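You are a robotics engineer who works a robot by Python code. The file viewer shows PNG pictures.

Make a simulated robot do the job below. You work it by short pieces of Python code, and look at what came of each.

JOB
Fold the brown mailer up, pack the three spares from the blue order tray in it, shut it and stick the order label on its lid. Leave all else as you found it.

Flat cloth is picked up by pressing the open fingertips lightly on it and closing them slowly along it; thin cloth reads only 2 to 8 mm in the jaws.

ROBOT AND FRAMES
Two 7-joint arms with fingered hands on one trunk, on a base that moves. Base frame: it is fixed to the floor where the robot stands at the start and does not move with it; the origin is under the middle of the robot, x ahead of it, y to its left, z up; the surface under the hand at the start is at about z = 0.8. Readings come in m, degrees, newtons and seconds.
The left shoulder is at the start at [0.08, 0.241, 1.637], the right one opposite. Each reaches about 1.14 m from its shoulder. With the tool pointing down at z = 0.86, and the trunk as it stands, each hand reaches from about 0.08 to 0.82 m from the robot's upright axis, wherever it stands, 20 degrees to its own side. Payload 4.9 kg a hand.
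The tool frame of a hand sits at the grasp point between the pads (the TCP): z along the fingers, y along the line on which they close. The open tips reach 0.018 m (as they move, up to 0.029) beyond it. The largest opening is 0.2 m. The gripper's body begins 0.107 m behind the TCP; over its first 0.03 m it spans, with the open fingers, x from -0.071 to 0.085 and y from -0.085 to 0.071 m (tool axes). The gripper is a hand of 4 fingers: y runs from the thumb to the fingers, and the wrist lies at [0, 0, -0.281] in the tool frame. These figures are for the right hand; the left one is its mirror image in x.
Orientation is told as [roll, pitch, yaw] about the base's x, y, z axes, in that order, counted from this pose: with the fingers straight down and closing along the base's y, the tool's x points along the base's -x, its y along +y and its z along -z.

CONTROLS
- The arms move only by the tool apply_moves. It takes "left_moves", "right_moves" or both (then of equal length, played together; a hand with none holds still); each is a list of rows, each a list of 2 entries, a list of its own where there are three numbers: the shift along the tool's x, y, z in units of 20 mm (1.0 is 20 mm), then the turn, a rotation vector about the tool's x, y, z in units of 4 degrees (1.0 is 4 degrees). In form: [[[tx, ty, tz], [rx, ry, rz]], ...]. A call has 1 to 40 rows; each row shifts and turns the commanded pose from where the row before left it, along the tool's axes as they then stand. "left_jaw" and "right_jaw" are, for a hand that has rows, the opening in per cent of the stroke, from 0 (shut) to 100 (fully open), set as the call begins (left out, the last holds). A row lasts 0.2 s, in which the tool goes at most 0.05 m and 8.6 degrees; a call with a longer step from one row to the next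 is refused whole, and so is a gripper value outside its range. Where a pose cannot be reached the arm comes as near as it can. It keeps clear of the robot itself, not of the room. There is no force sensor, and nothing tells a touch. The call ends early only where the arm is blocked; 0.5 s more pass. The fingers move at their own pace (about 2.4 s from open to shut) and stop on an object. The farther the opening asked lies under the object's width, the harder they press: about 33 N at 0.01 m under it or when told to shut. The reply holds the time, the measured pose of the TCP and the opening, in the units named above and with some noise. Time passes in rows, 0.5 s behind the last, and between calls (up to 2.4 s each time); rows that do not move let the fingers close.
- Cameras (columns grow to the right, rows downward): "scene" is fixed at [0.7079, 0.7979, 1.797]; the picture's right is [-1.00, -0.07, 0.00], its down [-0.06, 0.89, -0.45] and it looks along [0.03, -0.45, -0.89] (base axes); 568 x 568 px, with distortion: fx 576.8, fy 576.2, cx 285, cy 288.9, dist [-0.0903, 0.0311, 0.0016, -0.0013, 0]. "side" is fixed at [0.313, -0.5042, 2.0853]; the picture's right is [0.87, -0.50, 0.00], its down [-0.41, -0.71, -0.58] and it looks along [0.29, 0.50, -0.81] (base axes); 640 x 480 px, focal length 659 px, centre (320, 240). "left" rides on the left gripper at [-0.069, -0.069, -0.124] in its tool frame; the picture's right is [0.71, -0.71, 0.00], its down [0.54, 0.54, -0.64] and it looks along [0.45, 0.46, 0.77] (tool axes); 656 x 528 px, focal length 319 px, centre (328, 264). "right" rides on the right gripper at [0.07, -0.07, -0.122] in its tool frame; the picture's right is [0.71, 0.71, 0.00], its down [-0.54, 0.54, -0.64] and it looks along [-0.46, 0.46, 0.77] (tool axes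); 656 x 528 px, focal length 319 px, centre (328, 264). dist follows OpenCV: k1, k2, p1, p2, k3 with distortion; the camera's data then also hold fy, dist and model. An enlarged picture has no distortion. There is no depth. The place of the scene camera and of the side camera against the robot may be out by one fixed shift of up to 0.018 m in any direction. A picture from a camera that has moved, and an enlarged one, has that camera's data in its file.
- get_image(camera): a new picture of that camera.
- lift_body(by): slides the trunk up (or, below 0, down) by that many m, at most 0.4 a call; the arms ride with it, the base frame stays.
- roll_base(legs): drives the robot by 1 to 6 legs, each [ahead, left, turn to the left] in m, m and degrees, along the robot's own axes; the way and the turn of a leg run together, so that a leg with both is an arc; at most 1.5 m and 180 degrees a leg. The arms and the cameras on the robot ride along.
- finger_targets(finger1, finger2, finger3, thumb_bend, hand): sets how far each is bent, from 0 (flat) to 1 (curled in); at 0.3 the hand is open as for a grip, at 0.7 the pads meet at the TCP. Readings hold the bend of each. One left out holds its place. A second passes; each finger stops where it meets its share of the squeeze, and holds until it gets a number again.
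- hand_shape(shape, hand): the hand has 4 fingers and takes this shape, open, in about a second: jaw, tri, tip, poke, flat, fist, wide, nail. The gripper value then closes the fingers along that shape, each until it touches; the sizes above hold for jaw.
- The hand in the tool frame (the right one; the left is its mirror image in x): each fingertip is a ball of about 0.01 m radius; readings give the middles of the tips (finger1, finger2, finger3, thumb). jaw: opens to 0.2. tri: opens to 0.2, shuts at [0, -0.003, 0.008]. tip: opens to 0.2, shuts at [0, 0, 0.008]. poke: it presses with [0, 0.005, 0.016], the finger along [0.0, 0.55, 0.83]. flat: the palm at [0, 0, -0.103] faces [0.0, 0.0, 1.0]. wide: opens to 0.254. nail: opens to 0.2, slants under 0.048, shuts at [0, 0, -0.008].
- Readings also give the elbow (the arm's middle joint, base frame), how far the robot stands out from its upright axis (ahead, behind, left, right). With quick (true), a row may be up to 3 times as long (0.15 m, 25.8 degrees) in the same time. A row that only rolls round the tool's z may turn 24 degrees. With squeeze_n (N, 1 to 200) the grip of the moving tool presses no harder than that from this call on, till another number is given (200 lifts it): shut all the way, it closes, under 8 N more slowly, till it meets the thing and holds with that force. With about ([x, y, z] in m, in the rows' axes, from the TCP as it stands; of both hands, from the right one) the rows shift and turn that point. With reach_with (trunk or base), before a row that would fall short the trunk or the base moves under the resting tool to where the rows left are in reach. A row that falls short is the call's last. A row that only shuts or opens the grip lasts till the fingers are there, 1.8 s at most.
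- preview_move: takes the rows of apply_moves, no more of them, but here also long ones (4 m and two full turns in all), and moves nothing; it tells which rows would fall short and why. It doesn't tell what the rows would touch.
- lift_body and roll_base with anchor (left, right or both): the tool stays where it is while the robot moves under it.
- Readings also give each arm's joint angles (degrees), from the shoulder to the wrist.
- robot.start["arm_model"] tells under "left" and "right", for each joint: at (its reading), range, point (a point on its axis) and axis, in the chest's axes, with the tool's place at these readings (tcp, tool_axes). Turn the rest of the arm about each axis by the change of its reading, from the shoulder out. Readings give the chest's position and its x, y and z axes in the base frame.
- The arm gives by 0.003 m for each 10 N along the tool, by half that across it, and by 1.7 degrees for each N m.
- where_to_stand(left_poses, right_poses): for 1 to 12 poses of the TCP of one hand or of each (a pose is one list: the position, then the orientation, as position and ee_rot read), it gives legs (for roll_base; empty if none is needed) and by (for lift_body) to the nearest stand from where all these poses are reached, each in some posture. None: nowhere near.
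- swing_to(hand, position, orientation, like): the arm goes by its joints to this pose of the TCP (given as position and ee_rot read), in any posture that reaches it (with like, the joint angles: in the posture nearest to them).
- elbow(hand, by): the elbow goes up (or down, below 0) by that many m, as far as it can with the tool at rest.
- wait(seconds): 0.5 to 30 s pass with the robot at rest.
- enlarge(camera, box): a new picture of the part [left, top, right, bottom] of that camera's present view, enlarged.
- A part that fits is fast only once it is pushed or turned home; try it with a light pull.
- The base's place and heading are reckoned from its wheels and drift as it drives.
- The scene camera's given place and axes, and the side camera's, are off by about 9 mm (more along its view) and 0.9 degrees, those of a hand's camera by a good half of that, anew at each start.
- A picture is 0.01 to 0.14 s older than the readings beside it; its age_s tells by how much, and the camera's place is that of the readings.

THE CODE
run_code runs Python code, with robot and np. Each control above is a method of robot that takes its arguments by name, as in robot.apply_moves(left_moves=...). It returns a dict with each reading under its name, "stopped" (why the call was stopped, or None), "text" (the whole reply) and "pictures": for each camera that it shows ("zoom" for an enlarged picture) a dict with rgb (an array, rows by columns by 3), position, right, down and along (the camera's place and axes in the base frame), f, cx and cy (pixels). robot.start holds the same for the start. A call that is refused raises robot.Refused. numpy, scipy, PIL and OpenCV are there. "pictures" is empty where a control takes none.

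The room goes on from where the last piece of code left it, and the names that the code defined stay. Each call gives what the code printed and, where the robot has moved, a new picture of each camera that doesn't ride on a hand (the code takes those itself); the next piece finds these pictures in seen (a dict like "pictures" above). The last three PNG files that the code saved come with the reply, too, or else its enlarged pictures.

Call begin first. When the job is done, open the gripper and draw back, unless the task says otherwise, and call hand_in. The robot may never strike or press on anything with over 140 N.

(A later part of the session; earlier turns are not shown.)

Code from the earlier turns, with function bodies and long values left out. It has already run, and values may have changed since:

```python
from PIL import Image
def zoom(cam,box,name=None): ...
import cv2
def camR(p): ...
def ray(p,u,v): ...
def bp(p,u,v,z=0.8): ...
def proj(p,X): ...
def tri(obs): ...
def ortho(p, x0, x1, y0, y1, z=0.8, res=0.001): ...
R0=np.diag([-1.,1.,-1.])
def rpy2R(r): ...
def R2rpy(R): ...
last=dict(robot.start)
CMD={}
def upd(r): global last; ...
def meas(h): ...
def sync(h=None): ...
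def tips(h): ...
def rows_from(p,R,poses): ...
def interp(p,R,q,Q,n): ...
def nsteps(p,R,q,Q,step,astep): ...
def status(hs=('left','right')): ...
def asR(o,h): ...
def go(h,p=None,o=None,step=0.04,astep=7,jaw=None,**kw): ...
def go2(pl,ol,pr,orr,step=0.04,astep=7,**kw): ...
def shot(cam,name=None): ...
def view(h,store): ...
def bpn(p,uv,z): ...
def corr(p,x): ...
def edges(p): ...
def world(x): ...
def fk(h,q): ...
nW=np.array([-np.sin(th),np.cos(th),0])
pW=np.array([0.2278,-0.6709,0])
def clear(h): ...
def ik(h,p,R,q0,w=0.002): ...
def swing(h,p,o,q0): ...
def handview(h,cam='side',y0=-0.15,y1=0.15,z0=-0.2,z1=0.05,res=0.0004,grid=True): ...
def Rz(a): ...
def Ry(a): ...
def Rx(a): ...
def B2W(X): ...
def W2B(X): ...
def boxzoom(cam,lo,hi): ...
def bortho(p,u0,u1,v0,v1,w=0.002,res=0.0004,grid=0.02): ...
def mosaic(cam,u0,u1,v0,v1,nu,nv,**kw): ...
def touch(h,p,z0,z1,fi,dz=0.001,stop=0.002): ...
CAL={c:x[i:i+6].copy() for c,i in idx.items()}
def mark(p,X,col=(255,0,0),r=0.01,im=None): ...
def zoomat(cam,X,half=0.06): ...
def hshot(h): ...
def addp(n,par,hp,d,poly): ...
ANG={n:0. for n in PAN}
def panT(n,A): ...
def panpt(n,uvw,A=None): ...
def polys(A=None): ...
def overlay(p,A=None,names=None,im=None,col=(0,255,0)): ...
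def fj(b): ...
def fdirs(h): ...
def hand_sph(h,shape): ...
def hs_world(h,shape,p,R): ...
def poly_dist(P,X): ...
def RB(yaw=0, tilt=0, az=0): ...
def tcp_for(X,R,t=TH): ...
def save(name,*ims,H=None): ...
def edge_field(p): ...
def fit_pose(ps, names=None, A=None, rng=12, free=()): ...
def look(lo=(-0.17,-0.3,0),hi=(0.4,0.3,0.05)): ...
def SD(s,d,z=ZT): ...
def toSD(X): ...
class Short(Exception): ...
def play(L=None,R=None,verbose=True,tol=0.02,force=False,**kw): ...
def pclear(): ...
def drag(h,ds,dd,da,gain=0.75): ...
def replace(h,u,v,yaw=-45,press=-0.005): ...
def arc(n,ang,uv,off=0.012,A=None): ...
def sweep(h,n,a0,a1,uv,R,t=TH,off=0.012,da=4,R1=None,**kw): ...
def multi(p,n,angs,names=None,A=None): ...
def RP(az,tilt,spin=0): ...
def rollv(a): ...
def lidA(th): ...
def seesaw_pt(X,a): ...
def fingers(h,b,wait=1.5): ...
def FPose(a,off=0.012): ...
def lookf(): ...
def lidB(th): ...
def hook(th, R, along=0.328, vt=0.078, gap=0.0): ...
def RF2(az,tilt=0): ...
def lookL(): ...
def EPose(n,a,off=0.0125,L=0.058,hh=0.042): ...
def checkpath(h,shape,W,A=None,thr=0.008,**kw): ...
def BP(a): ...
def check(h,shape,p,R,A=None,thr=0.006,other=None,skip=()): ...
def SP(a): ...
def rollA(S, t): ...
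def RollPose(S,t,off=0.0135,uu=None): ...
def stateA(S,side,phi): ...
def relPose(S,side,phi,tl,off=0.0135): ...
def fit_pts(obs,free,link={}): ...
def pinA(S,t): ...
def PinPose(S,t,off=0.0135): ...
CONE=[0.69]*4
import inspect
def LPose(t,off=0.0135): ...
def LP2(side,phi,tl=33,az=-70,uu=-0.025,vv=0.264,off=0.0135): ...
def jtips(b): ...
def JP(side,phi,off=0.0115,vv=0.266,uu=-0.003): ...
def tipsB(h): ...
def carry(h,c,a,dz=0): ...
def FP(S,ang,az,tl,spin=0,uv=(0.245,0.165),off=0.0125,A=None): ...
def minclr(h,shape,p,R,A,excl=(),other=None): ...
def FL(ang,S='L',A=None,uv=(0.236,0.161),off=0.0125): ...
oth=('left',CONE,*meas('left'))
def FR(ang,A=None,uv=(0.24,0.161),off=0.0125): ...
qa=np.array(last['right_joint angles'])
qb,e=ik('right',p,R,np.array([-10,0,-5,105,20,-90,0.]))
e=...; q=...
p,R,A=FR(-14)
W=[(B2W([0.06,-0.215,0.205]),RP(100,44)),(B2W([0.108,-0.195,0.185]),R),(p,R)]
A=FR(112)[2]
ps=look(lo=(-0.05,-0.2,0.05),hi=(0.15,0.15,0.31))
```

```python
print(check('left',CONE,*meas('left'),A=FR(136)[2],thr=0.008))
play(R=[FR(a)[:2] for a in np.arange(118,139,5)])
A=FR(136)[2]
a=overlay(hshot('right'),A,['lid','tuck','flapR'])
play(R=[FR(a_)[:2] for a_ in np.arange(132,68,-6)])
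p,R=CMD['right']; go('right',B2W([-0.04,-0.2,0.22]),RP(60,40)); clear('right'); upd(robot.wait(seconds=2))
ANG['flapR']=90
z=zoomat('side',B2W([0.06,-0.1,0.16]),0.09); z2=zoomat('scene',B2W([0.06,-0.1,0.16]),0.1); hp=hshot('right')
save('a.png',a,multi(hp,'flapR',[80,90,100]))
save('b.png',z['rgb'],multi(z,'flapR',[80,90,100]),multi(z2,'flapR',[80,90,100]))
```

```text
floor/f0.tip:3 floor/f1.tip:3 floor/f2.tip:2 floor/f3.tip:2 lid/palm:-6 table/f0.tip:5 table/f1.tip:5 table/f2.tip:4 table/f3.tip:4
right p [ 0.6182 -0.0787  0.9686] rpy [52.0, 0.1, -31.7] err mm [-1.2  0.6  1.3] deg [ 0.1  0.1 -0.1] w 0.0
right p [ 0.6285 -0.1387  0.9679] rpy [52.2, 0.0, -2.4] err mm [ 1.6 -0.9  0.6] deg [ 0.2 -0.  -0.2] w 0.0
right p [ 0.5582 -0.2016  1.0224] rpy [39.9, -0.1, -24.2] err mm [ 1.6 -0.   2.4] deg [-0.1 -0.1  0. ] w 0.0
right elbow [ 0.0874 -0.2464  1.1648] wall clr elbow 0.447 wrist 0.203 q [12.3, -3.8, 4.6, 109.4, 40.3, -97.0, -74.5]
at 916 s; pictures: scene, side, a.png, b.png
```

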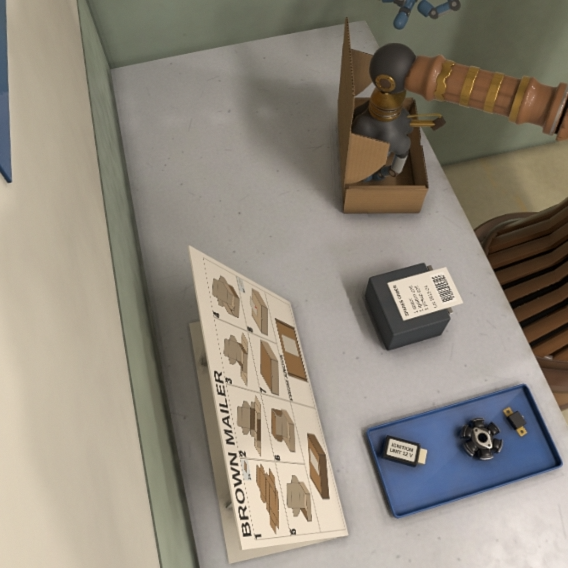

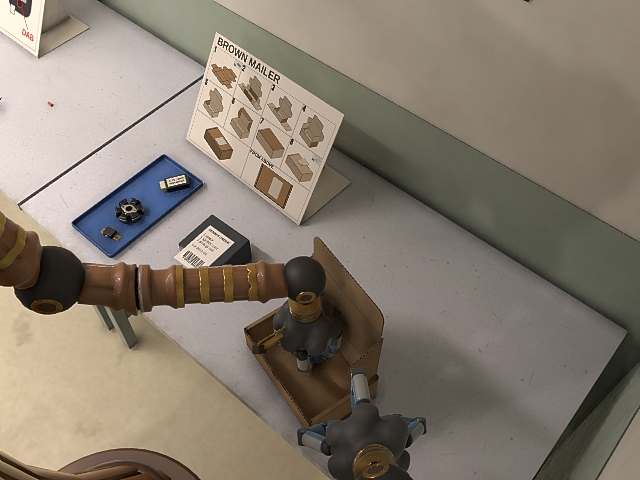

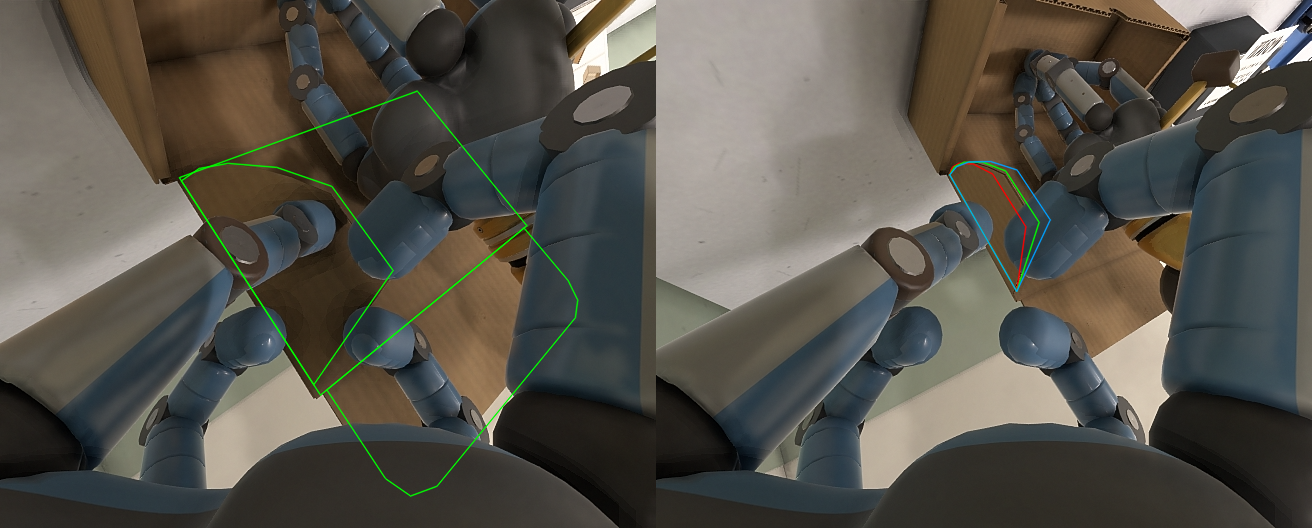

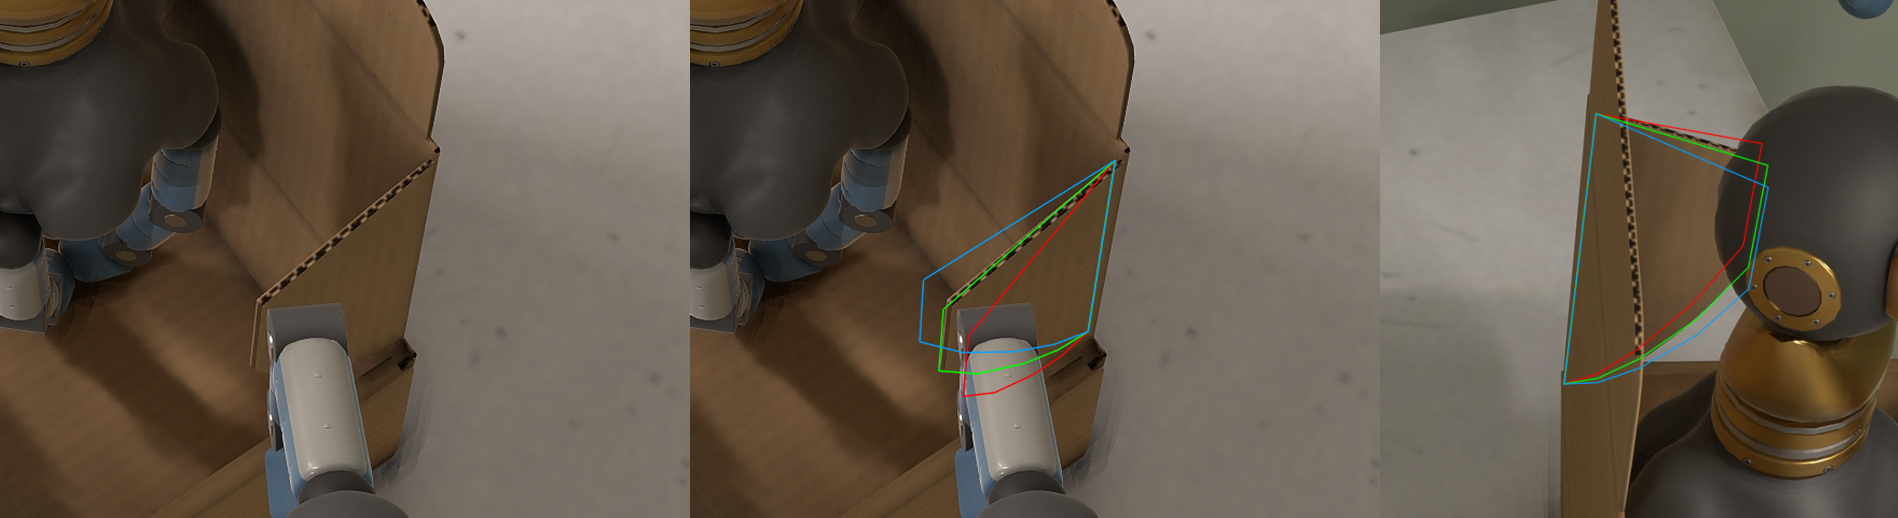

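```python
Rl=CMD['left'][1]
W=[(B2W([0.008,0.018,0.04]),Rl),(B2W([-0.005,0.012,0.12]),RB(-135,5,0)),(B2W([-0.09,0.03,0.17]),RB(-135,5,0)),(np.array([0.36,0.16,1.0]),RB(-135,5,0))]
checkpath('left',CONE,W,other=('right','poke',*meas('right')))
go('right',[0.42,-0.25,1.0],RP(40,25)); clear('right')
go('left',*W[0],step=0.01)
for w in W[1:]: go('left',*w)
ps=look(lo=(-0.12,-0.2,0),hi=(0.15,0.2,0.3))
fit_pose(ps,names=['floor','front','back','lid','tuck','flapL','flapR','sideL','sideR'],free=('lid','flapL','flapR','front','tuck'),rng=6)
save('a.png',overlay(ps[0]),overlay(ps[1]))
t1=zoomat('scene',[0.44,0.62,0.81],0.2); t2=zoomat('side',[0.44,0.62,0.81],0.2)
save('b.png',t1['rgb'],t2['rgb'],H=800)
```

```text
leg 0 {'floor/f2.tip': 2, 'floor/f3.tip': 2, 'floor/f0.tip': 3, 'table/f1.tip': 5, 'table/f2.tip': 4, 'lid/palm': 1, 'table/f3.tip': 4, 'floor/f1.tip': 3, 'table/f0.tip': 5}
leg 1 {'lid/palm': 7}
leg 2 {}
leg 3 {}
right p [ 0.422  -0.2501  0.9991] rpy [25.2, -0.1, -44.1] err mm [ 2.  -0.1 -0.9] deg [ 0.1 -0.2  0.1] w 0.0
right elbow [-0.0525 -0.2134  1.1863] wall clr elbow 0.524 wrist 0.280 q [13.1, -22.8, 4.8, 127.7, 24.2, -92.7, -59.5]
left p [0.5837 0.0221 0.8377] rpy [2.4, -1.9, -129.3] err mm [ 1.2  2.  -2.3] deg [-0.1  0.2 -0. ] w 0.0064
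left p [0.5711 0.0151 0.9178] rpy [3.7, 3.4, -128.8] err mm [ 1.   2.3 -2.2] deg [-0.2 -0.   0.3] w 0.0064
left p [0.4873 0.024  0.9662] rpy [3.5, 3.4, -128.8] err mm [ 3.5  1.8 -3.8] deg [-0.1  0.1  0.3] w 0.0064
left p [0.3603 0.1631 0.9963] rpy [3.6, 3.2, -128.8] err mm [ 0.3  3.1 -3.7] deg [-0.3  0.2  0.3] w 0.0064
pose [ 0.5792  0.0031  4.5936  4.4509 88.0432 91.709  86.9443  0.4683] n 445 med 0.23
at 923 s; pictures: scene, side, a.png, b.png
```

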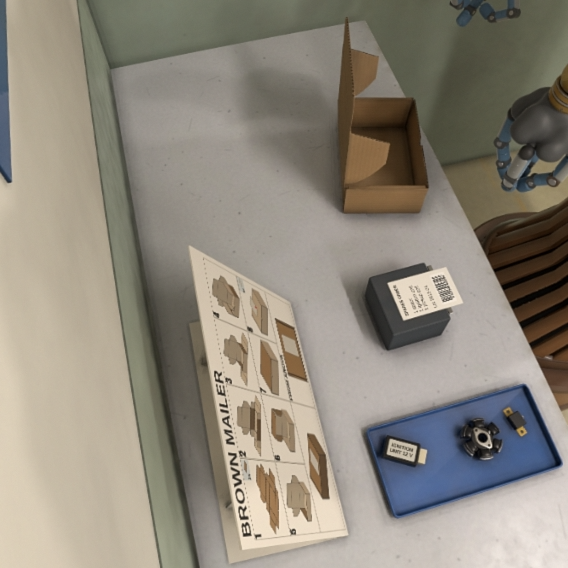

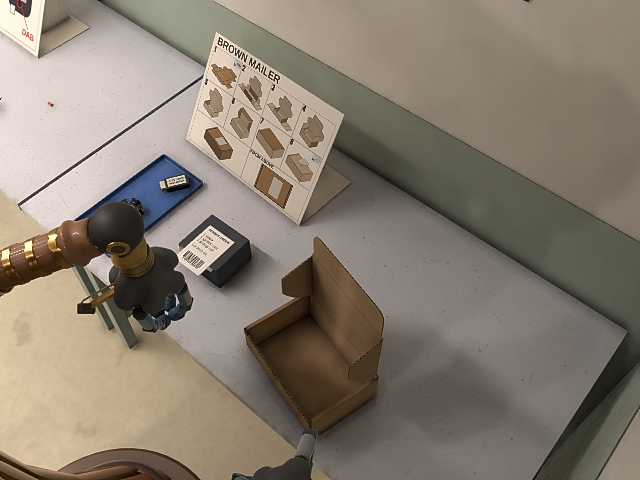

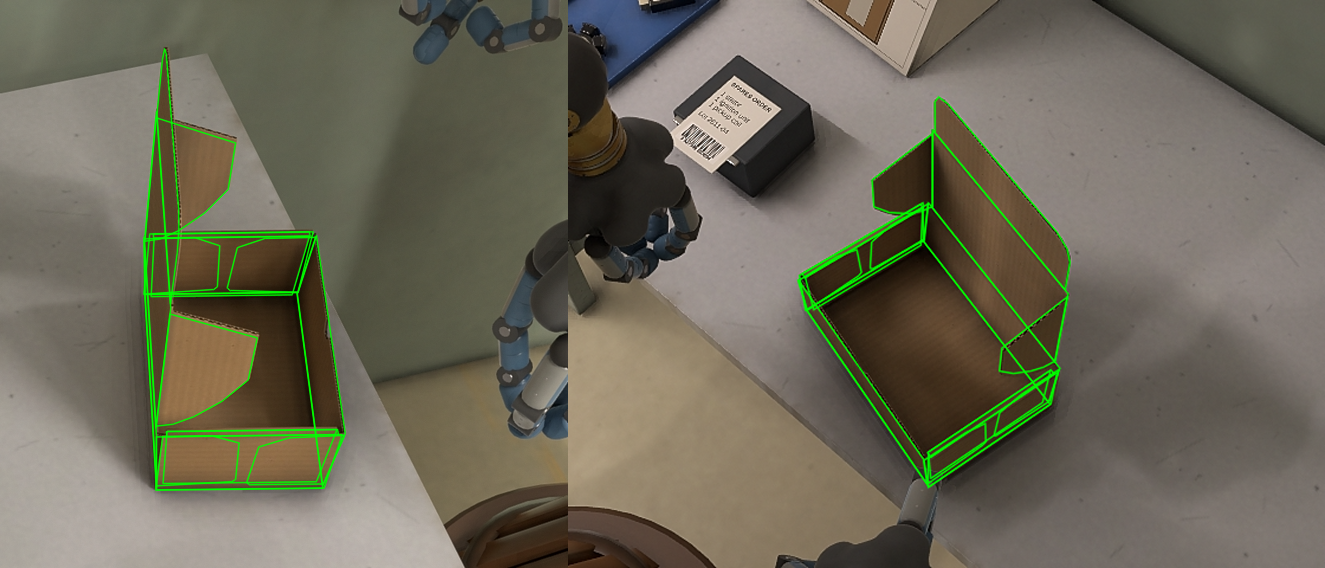

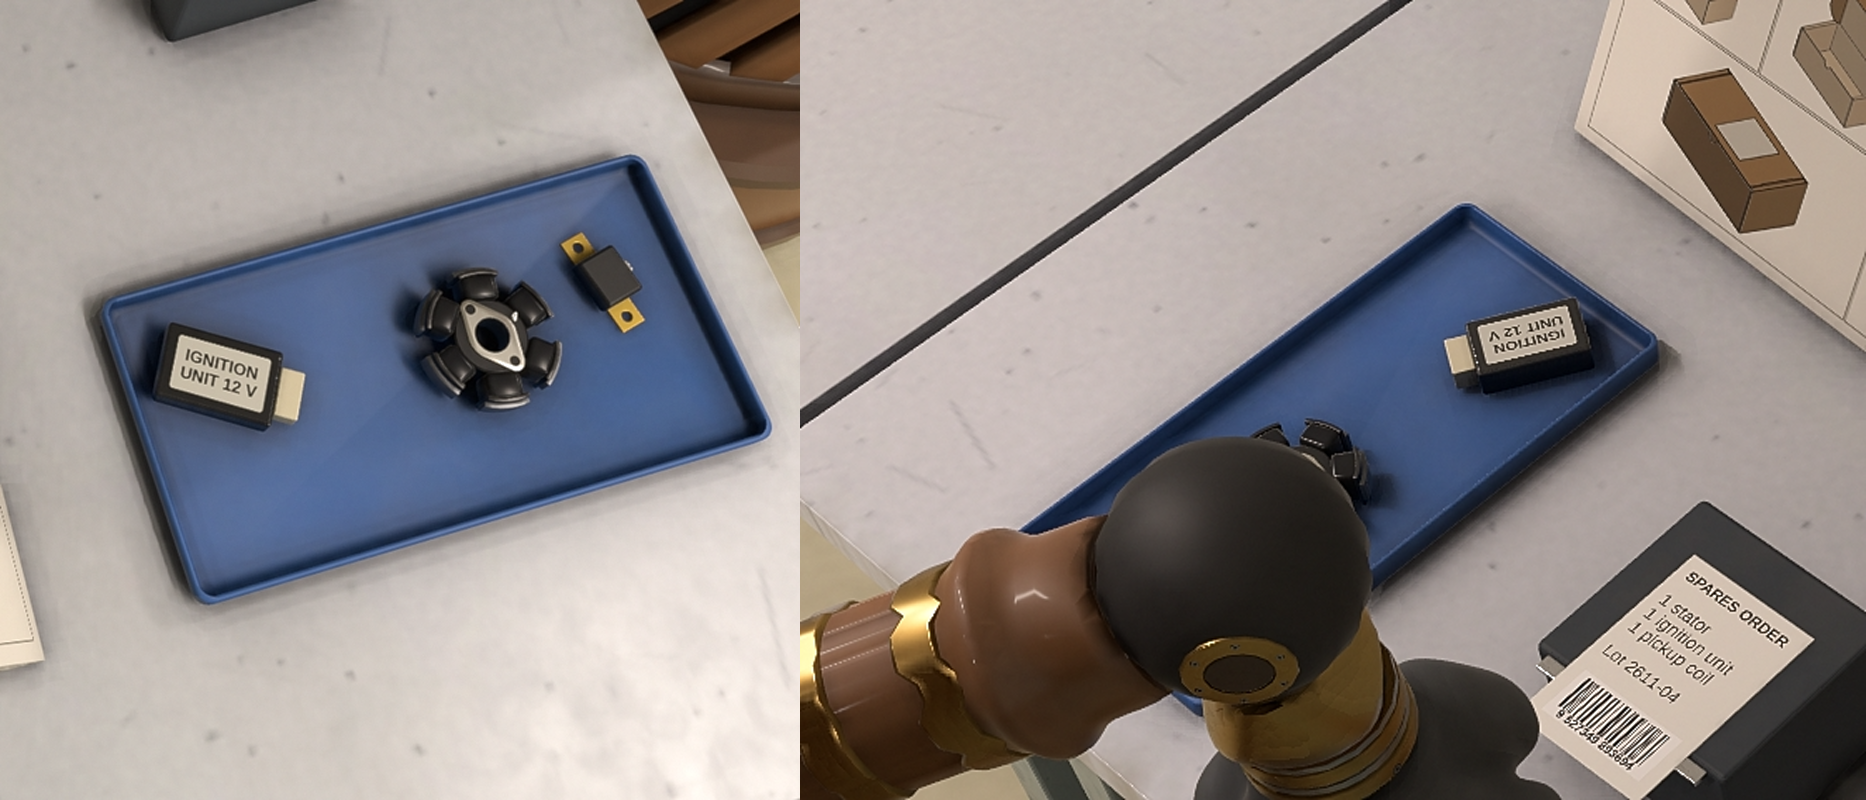

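```python
go('left',[0.36,0.03,0.98],RB(-135,5,0))
Z={}
X0={'ign':bp(t1,225,375,0.82),'sta':bp(t1,490,338,0.82),'coil':bp(t1,605,280,0.815)}
for k,X in X0.items():
    X=np.ravel(X); print(k,X)
    Z[k]=[zoomat('scene',X,0.06),zoomat('side',X,0.06)]
def grid(im,step=50):
    im=im.copy()
    for x in range(0,im.shape[1],step): cv2.line(im,(x,0),(x,6),(255,255,0),1); 
    for y in range(0,im.shape[0],step): cv2.line(im,(0,y),(6,y),(255,255,0),1)
    return im
for k in Z:
    print([z['rgb'].shape for z in Z[k]])
    a,b=[z['rgb'] for z in Z[k]]; c=np.zeros((max(a.shape[0],b.shape[0]),700+b.shape[1],3),np.uint8); c[:a.shape[0],:a.shape[1]]=a; c[:b.shape[0],700:]=b
    Image.fromarray(c).save(k+'.png')
```

```text
left p [0.3624 0.0331 0.9766] rpy [3.4, 3.3, -130.1] err mm [ 2.4  3.1 -3.4] deg [-0.1  0.3  0.2] w 0.0064
ign [0.4927 0.6741 0.82  ]
sta [0.3123 0.6367 0.82  ]
coil [0.2258 0.5907 0.815 ]
[(568, 568, 3), (480, 640, 3)]
[(568, 568, 3), (480, 640, 3)]
[(568, 568, 3), (480, 640, 3)]
at 925 s; pictures: scene, side, ign.png, sta.png, coil.png
```

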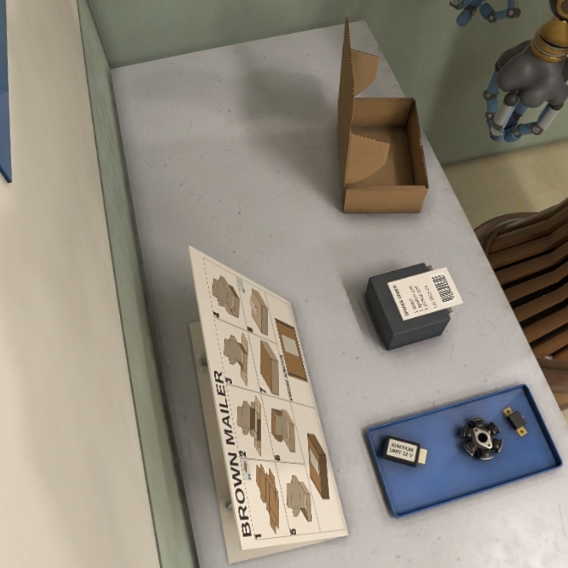

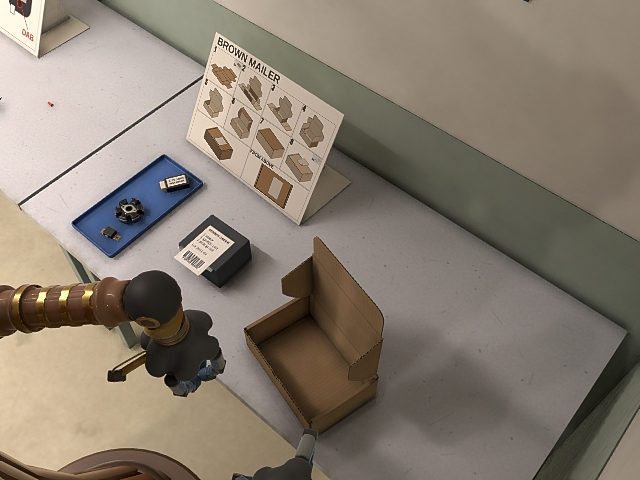

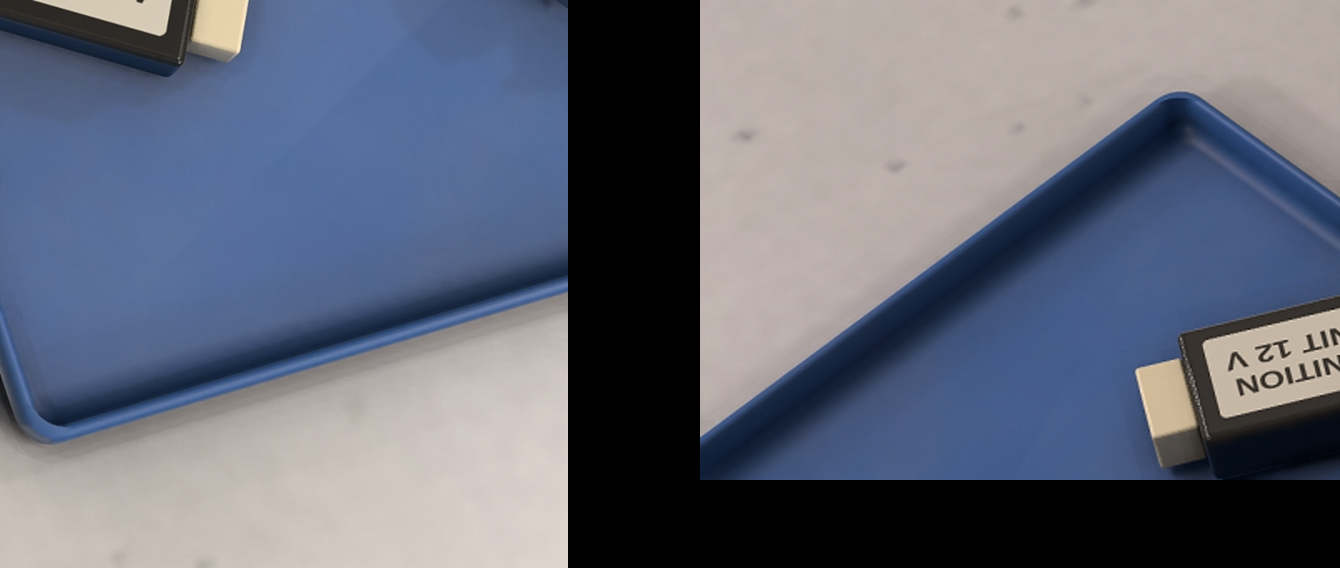

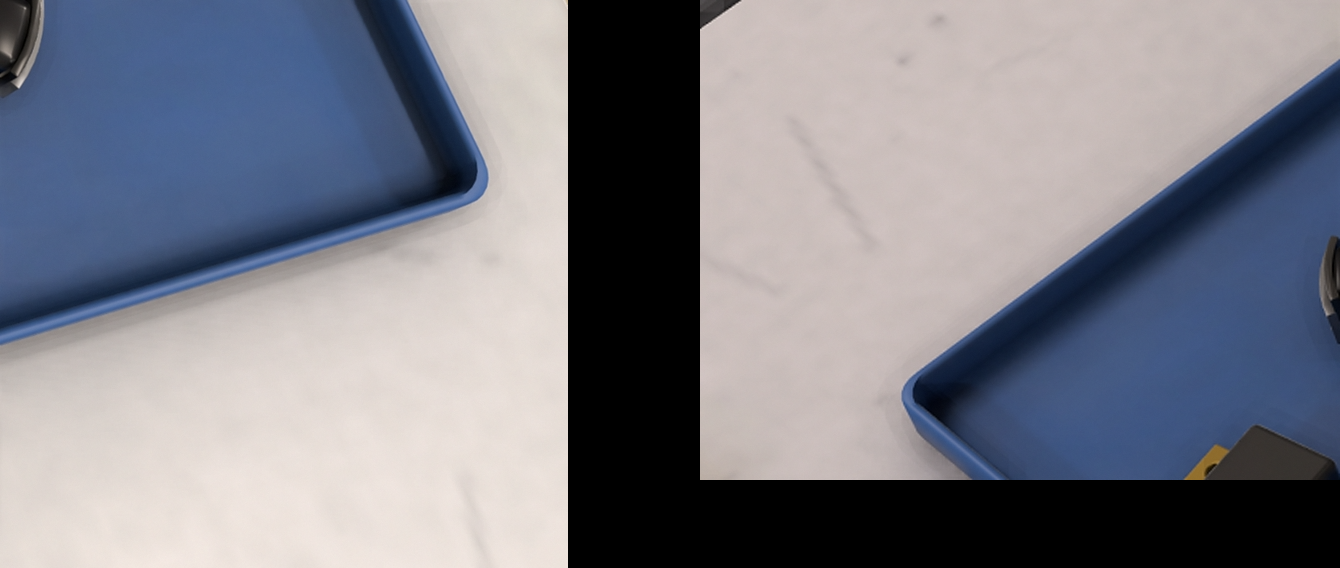

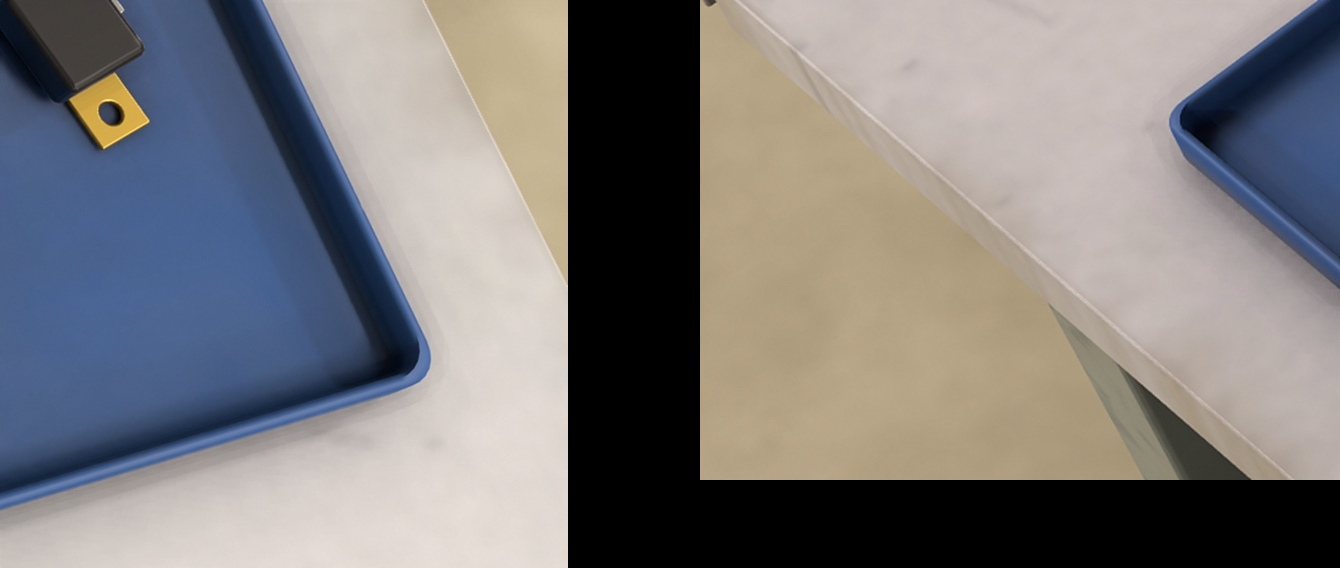

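```python
k_=568/800
X0={'ign':bp(t1,225*k_,375*k_,0.82),'sta':bp(t1,490*k_,338*k_,0.82),'coil':bp(t1,605*k_,280*k_,0.815)}
def pair(name,a,b):
    c=np.zeros((max(a.shape[0],b.shape[0]),700+b.shape[1],3),np.uint8); c[:a.shape[0],:a.shape[1]]=a; c[:b.shape[0],700:]=b
    Image.fromarray(c).save(name)
for k,X in X0.items():
    X=np.ravel(X); print(k,X)
    Z[k]=[zoomat('scene',X,0.06),zoomat('side',X,0.05)]
    pair(k+'.png',*[z['rgb'] for z in Z[k]])
for a,b in [((105,302),(1655,345)),((205,600),(1465,207))]:
    print(tri([(t1,a[0]*k_,a[1]*k_),(t2,(b[0]-800)*0.6,b[1]*0.6)]))
```

```text
ign [0.5353 0.6051 0.82  ]
sta [0.4031 0.5771 0.82  ]
coil [0.3411 0.5422 0.815 ]
(array([0.5943, 0.5711, 0.8118]), [np.float64(0.00024009200653096215), np.float64(0.00024009200653078152)])
(array([0.5463, 0.7089, 0.8102]), [np.float64(0.0014703433473687091), np.float64(0.0014703433473687818)])
at 925 s; pictures: ign.png, sta.png, coil.png
```

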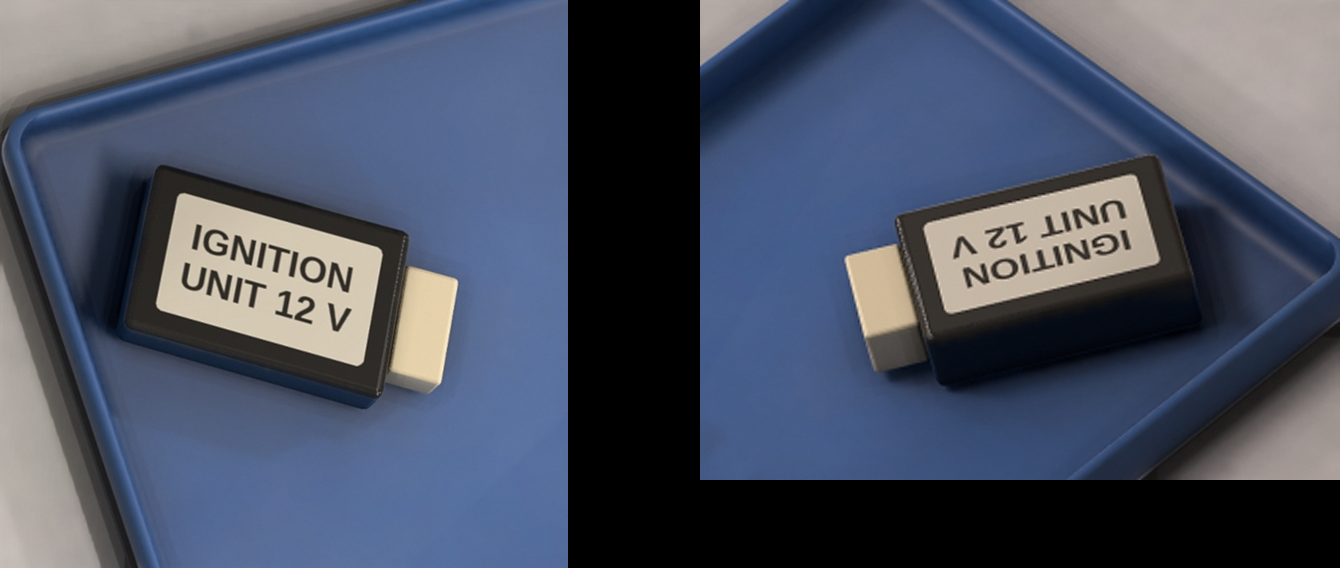

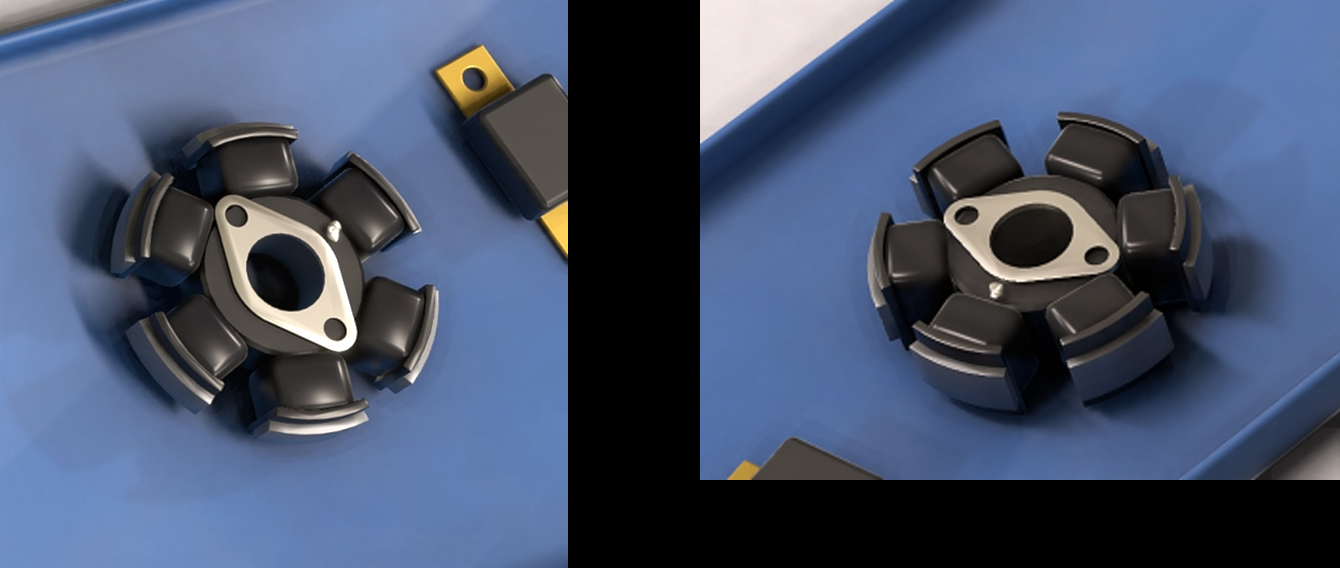

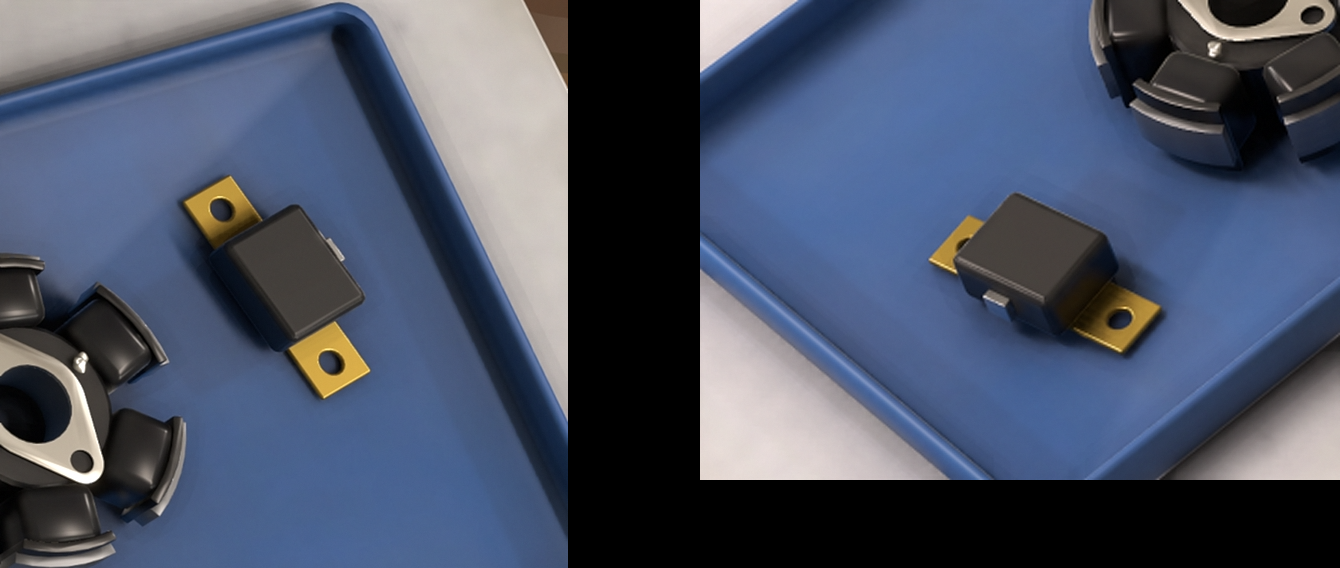

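```python
def T2v(k,a,b):
    X,e=tri([(Z[k][0],*a),(Z[k][1],b[0]-700,b[1])]); print(k,X.round(4),round(e[0]*1000,1)); return X
ig=[T2v('ign',a,b) for a,b in [((178,191),(1161,262)),((384,247),(946,315)),((362,368),(923,223)),((154,310),(1137,172))]]
igc=[bp(Z['ign'][0],u,v,np.mean([x[2] for x in ig])-0.0005) for u,v in [(158,164),(410,232),(383,399),(124,329)]]
print(np.array(igc).round(4)); pl_=[T2v('ign',a,b) for a,b in [((458,279),(864,338)),((441,384),(845,256))]]
st=[T2v('sta',a,b) for a,b in [((236,216),(1096,255)),((335,329),(967,216)),((286,272),(1031,236))]]
co=[T2v('coil',a,b) for a,b in [((299,204),(1043,303)),((365,296),(956,257)),((291,339),(1015,192)),((224,247),(1105,236))]]
ct=[T2v('coil',a,b) for a,b in [((231,176),(1123,351)),((184,203),(1161,305)),((370,369),(929,261)),((323,398),(972,215))]]
poles=[np.ravel(bp(Z['sta'][0],u,v,0.822)) for u,v in [(243,124),(390,188),(429,335),(318,420),(180,366),(149,214)]]
sc=np.mean(poles,0); print(sc,[(round(np.degrees(np.arctan2(*(p-sc)[1::-1]))),round(np.linalg.norm(p-sc),4)) for p in poles])
TR=[np.ravel(bp(t1,u*k_,v*k_,0.811)) for u,v in [(100,298),(640,150),(775,435),(200,607)]]; print(np.array(TR).round(3))
```

```text
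ign [0.5587 0.5859 0.8192] 1.1
ign [0.5132 0.5949 0.8193] 1.3
ign [0.5188 0.6216 0.8188] 1.5
ign [0.5643 0.6124 0.8185] 1.4
[[0.562  0.5803 0.8184]
 [0.5058 0.5914 0.8184]
 [0.5129 0.6283 0.8184]
 [0.5697 0.6174 0.8184]]
ign [0.4963 0.6002 0.8163] 1.3
ign [0.5012 0.6233 0.8165] 1.5
sta [0.4143 0.5638 0.8228] 1.4
sta [0.3943 0.5874 0.8226] 1.6
sta [0.4041 0.5755 0.8227] 1.6
coil [0.3379 0.524  0.8172] 1.6
coil [0.3258 0.5443 0.8177] 1.9
coil [0.3428 0.5552 0.8166] 1.5
coil [0.3554 0.535  0.8161] 1.4
coil [0.3483 0.5145 0.8041] 1.9
coil [0.3596 0.5218 0.8041] 1.7
coil [0.3209 0.5575 0.8039] 1.7
coil [0.3327 0.5648 0.8038] 2.0
[0.4027 0.5761 0.822 ] [(-79, np.float64(0.0341)), (-140, np.float64(0.033)), (160, np.float64(0.033)), (98, np.float64(0.0323)), (42, np.float64(0.0334)), (-21, np.float64(0.0315))]
[[0.597 0.569 0.811]
 [0.314 0.47  0.811]
 [0.265 0.612 0.811]
 [0.547 0.713 0.811]]
at 925 s; pictures: none, as the robot has not moved
```

```python
def RW(yaw,tilt=0,az=0): return Rz(az)@Ry(-tilt)@Rz(yaw-az)@R0
STA=np.array([0.4035,0.5755]); IGN=np.array([0.5376,0.6044]); COI=np.array([0.3405,0.5396])
def circ(c,r,z): return np.array([[c[0]+r*np.cos(a),c[1]+r*np.sin(a),z] for a in np.linspace(0,2*np.pi,40)])
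def drawW(p,Ps,im=None,col=(0,255,0)):
    im=p['rgb'].copy() if im is None else im
    for P in Ps: cv2.polylines(im,[np.round(proj(p,np.array(P))*8).astype(np.int32)],True,col,1,cv2.LINE_AA,3)
    return im
PARTS=[circ(STA,0.0335,0.822),circ(STA,0.008,0.8227),igc,ig,co,[ct[0],ct[1],ct[3],ct[2]],TR]
def tipsW(h):
    p,R=meas(h); return (p+np.array(last[h+'_fingertips'])@R.T).round(4)
def goc(h,p,R,n=1,**kw):
    p=np.array(p,float); go(h,p,R,verbose=False,**kw)
    for i in range(n):
        e=np.mean([meas(h)[0]],0)-p
        if np.linalg.norm(e)>0.0012: go(h,CMD[h][0]-np.clip(e,-0.005,0.005),R,verbose=False)
    print(h,'off mm',np.round((meas(h)[0]-p)*1000,1),'cmd-p',np.round((CMD[h][0]-p)*1000,1))
Rs=RW(-95)
for v in [-0.035,-0.042,-0.05]:
    for tl in [0,5]:
        print(v,tl,check('left',[0.54]*4,B2W([-0.002,v,0.0225]),RB(-135,tl,-90),thr=0.01))
go('left',[0.36,0.3,1.0],RW(-110)); go('left',[*STA,0.92],Rs,jaw=43); clear('left')
goc('left',[*STA,0.865],Rs); print(last['left_fingertips'])
hp=hshot('left'); save('a.png',drawW(hp,PARTS),H=800)
```

```text
-0.035 0 floor/f0.2:9 floor/f0.tip:1 floor/f1.2:9 floor/f1.tip:1 floor/f2.2:9 floor/f2.tip:1 floor/f3.2:9 floor/f3.tip:1 front/f0.1:10 front/f3.1:10 flapR/f1.0:10 flapR/palm:1 innerR/f0.1:10 innerR/f1.1:10 table/f0.tip:3 table/f1.tip:3 table/f2.tip:3 table/f3.tip:3
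-0.035 5 floor/f0.tip:5 floor/f1.tip:5 floor/f2.2:5 floor/f2.tip:-2 floor/f3.2:5 floor/f3.tip:-2 front/f3.1:10 table/f0.tip:7 table/f1.tip:7 table/f2.2:7 table/f2.tip:0 table/f3.2:7 table/f3.tip:0
-0.042 0 floor/f0.2:9 floor/f0.tip:1 floor/f1.2:9 floor/f1.tip:1 floor/f2.2:9 floor/f2.tip:1 floor/f3.2:9 floor/f3.tip:1 front/f0.1:10 front/f3.1:10 fearR/f0.0:10 fearR/f0.1:6 bearR/f1.0:9 bearR/f1.1:6 flapR/f1.0:3 flapR/f1.1:7 flapR/palm:-6 sideR/f0.1:8 sideR/f1.1:8 stripR/f0.0:6 stripR/f0.1:4 stripR/f1.0:6 stripR/f1.1:4 innerR/f0.0:6 innerR/f0.1:3 innerR/f1.0:6 innerR/f1.1:3 table/f0.tip:3 table/f1.tip:3 table/f2.tip:3 table/f3.tip:3
-0.042 5 floor/f0.tip:5 floor/f1.tip:5 floor/f2.2:5 floor/f2.tip:-2 floor/f3.2:5 floor/f3.tip:-2 front/f3.1:10 flapR/f1.0:7 flapR/f1.1:7 flapR/palm:5 stripR/f0.1:8 stripR/f1.1:8 innerR/f0.1:8 innerR/f1.1:8 table/f0.tip:7 table/f1.tip:7 table/f2.2:7 table/f2.tip:0 table/f3.2:7 table/f3.tip:0
-0.05 0 floor/f0.2:9 floor/f0.tip:1 floor/f1.2:9 floor/f1.tip:1 floor/f2.2:9 floor/f2.tip:1 floor/f3.2:9 floor/f3.tip:1 front/f0.1:10 front/f3.1:10 fearR/f0.0:3 fearR/f0.1:-2 fearR/f0.2:9 bearR/f1.0:2 bearR/f1.1:-2 bearR/f1.2:9 flapR/f1.0:-4 flapR/f1.1:5 flapR/palm:-14 sideR/f0.0:3 sideR/f0.1:0 sideR/f1.0:3 sideR/f1.1:0 stripR/f0.0:-2 stripR/f0.1:-2 stripR/f1.0:-2 stripR/f1.1:-2 innerR/f0.0:-2 innerR/f0.1:-5 innerR/f0.2:6 innerR/f1.0:-2 innerR/f1.1:-5 innerR/f1.2:6 table/f0.tip:3 table/f1.tip:3 table/f2.tip:3 table/f3.tip:3
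-0.05 5 floor/f0.tip:5 floor/f1.tip:5 floor/f2.2:5 floor/f2.tip:-2 floor/f3.2:5 floor/f3.tip:-2 front/f3.1:10 fearR/f0.0:10 fearR/f0.1:3 bearR/f1.0:9 bearR/f1.1:3 flapR/f1.0:-0 flapR/f1.1:2 flapR/palm:-3 sideR/f0.0:10 sideR/f0.1:5 sideR/f1.0:10 sideR/f1.1:5 stripR/f0.0:5 stripR/f0.1:-0 stripR/f1.0:5 stripR/f1.1:-0 innerR/f0.0:5 innerR/f0.1:-0 innerR/f0.2:7 innerR/f1.0:5 innerR/f1.1:-0 innerR/f1.2:7 table/f0.tip:7 table/f1.tip:7 table/f2.2:7 table/f2.tip:0 table/f3.2:7 table/f3.tip:0
left p [0.3592 0.3022 0.9977] rpy [0.4, -0.5, -110.0] err mm [-0.8  2.2 -2.3] deg [-0.6 -0.2  0. ] w 0.0064
left p [0.407  0.5763 0.9143] rpy [-0.4, -0.1, -95.0] err mm [ 3.5  0.8 -5.7] deg [-0.1  0.4 -0. ] w 0.0852
left elbow [0.1282 0.2694 1.1689] wall clr elbow 0.920 wrist 1.118 q [2.6, 2.2, 44.6, 97.8, -1.7, -99.6, -52.5]
left off mm [-2.  -0.6  1.6] cmd-p [-2.9 -0.4  4. ]
[[-0.052, -0.0002, 0.0079], [0.0005, 0.0531, 0.0073], [0.0518, 0.0007, 0.0075], [0.0006, -0.0513, 0.0077]]
at 931 s; pictures: scene, side, a.png
```

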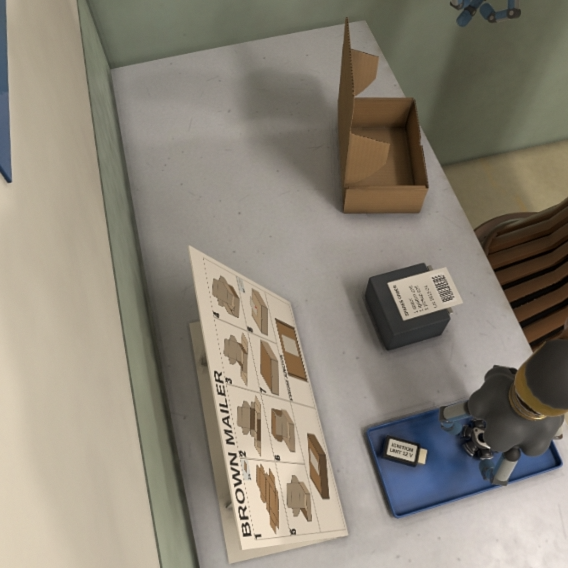

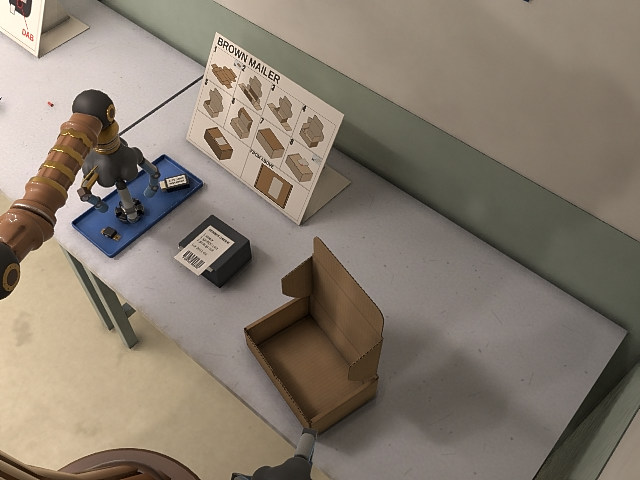

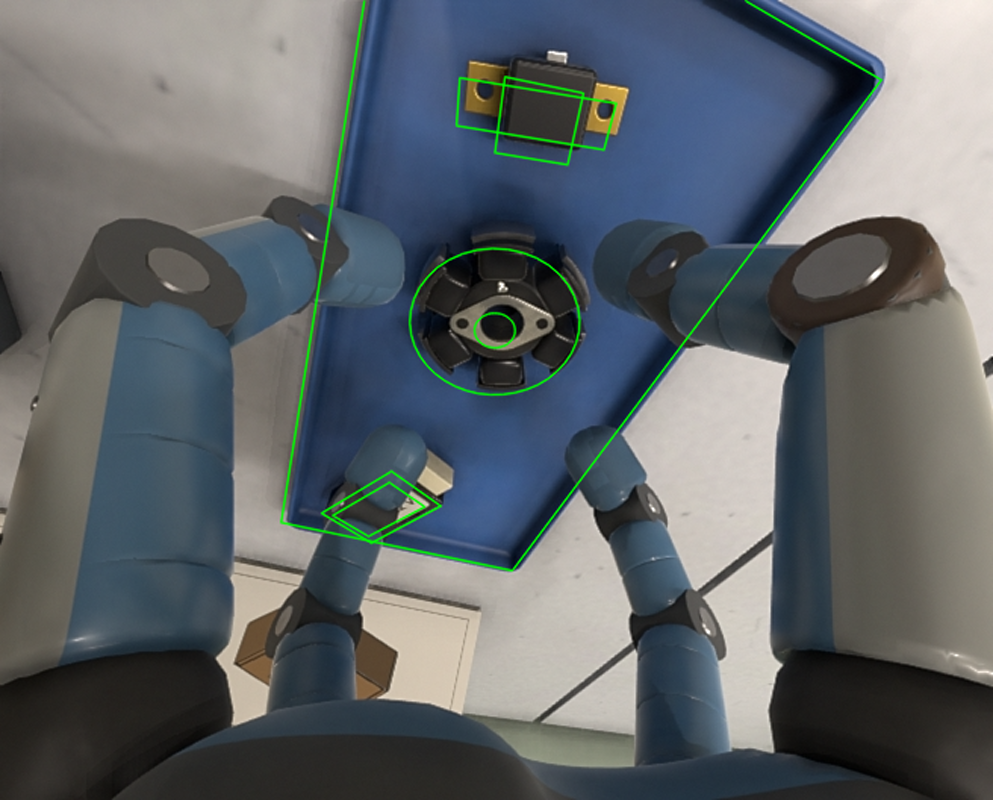

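```python
hp1=hp
go('left',[*STA,0.875],RW(-95-180+0.01) if False else RW(-5)); hp2=hshot('left')
go('left',[*STA,0.875],RW(85)); hp3=hshot('left')
def crop(p,X,half=45,sc=6):
    u,v=proj(p,X)[0]; u0,v0=int(u)-half,int(v)-half
    im=cv2.resize(p['rgb'][max(v0,0):v0+2*half,max(u0,0):u0+2*half],None,fx=sc,fy=sc,interpolation=cv2.INTER_CUBIC)
    return im,(max(u0,0),max(v0,0),sc)
C=[crop(p,[*STA,0.8227]) for p in (hp1,hp2,hp3)]
save('a.png',*[c[0] for c in C]); print([c[1] for c in C])
save('b.png',drawW(hp2,PARTS),drawW(hp3,PARTS)); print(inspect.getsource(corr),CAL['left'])
```

```text
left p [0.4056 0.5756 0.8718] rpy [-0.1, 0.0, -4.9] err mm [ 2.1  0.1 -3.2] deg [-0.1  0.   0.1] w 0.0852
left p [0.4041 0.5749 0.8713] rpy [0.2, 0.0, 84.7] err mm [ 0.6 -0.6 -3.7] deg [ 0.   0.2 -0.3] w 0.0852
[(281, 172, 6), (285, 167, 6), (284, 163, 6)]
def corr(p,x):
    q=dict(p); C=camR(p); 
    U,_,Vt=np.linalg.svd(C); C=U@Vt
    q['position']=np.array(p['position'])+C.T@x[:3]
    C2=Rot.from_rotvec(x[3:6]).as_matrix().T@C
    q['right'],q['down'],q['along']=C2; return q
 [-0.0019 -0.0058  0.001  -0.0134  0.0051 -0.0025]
at 938 s; pictures: scene, side, a.png, b.png
```

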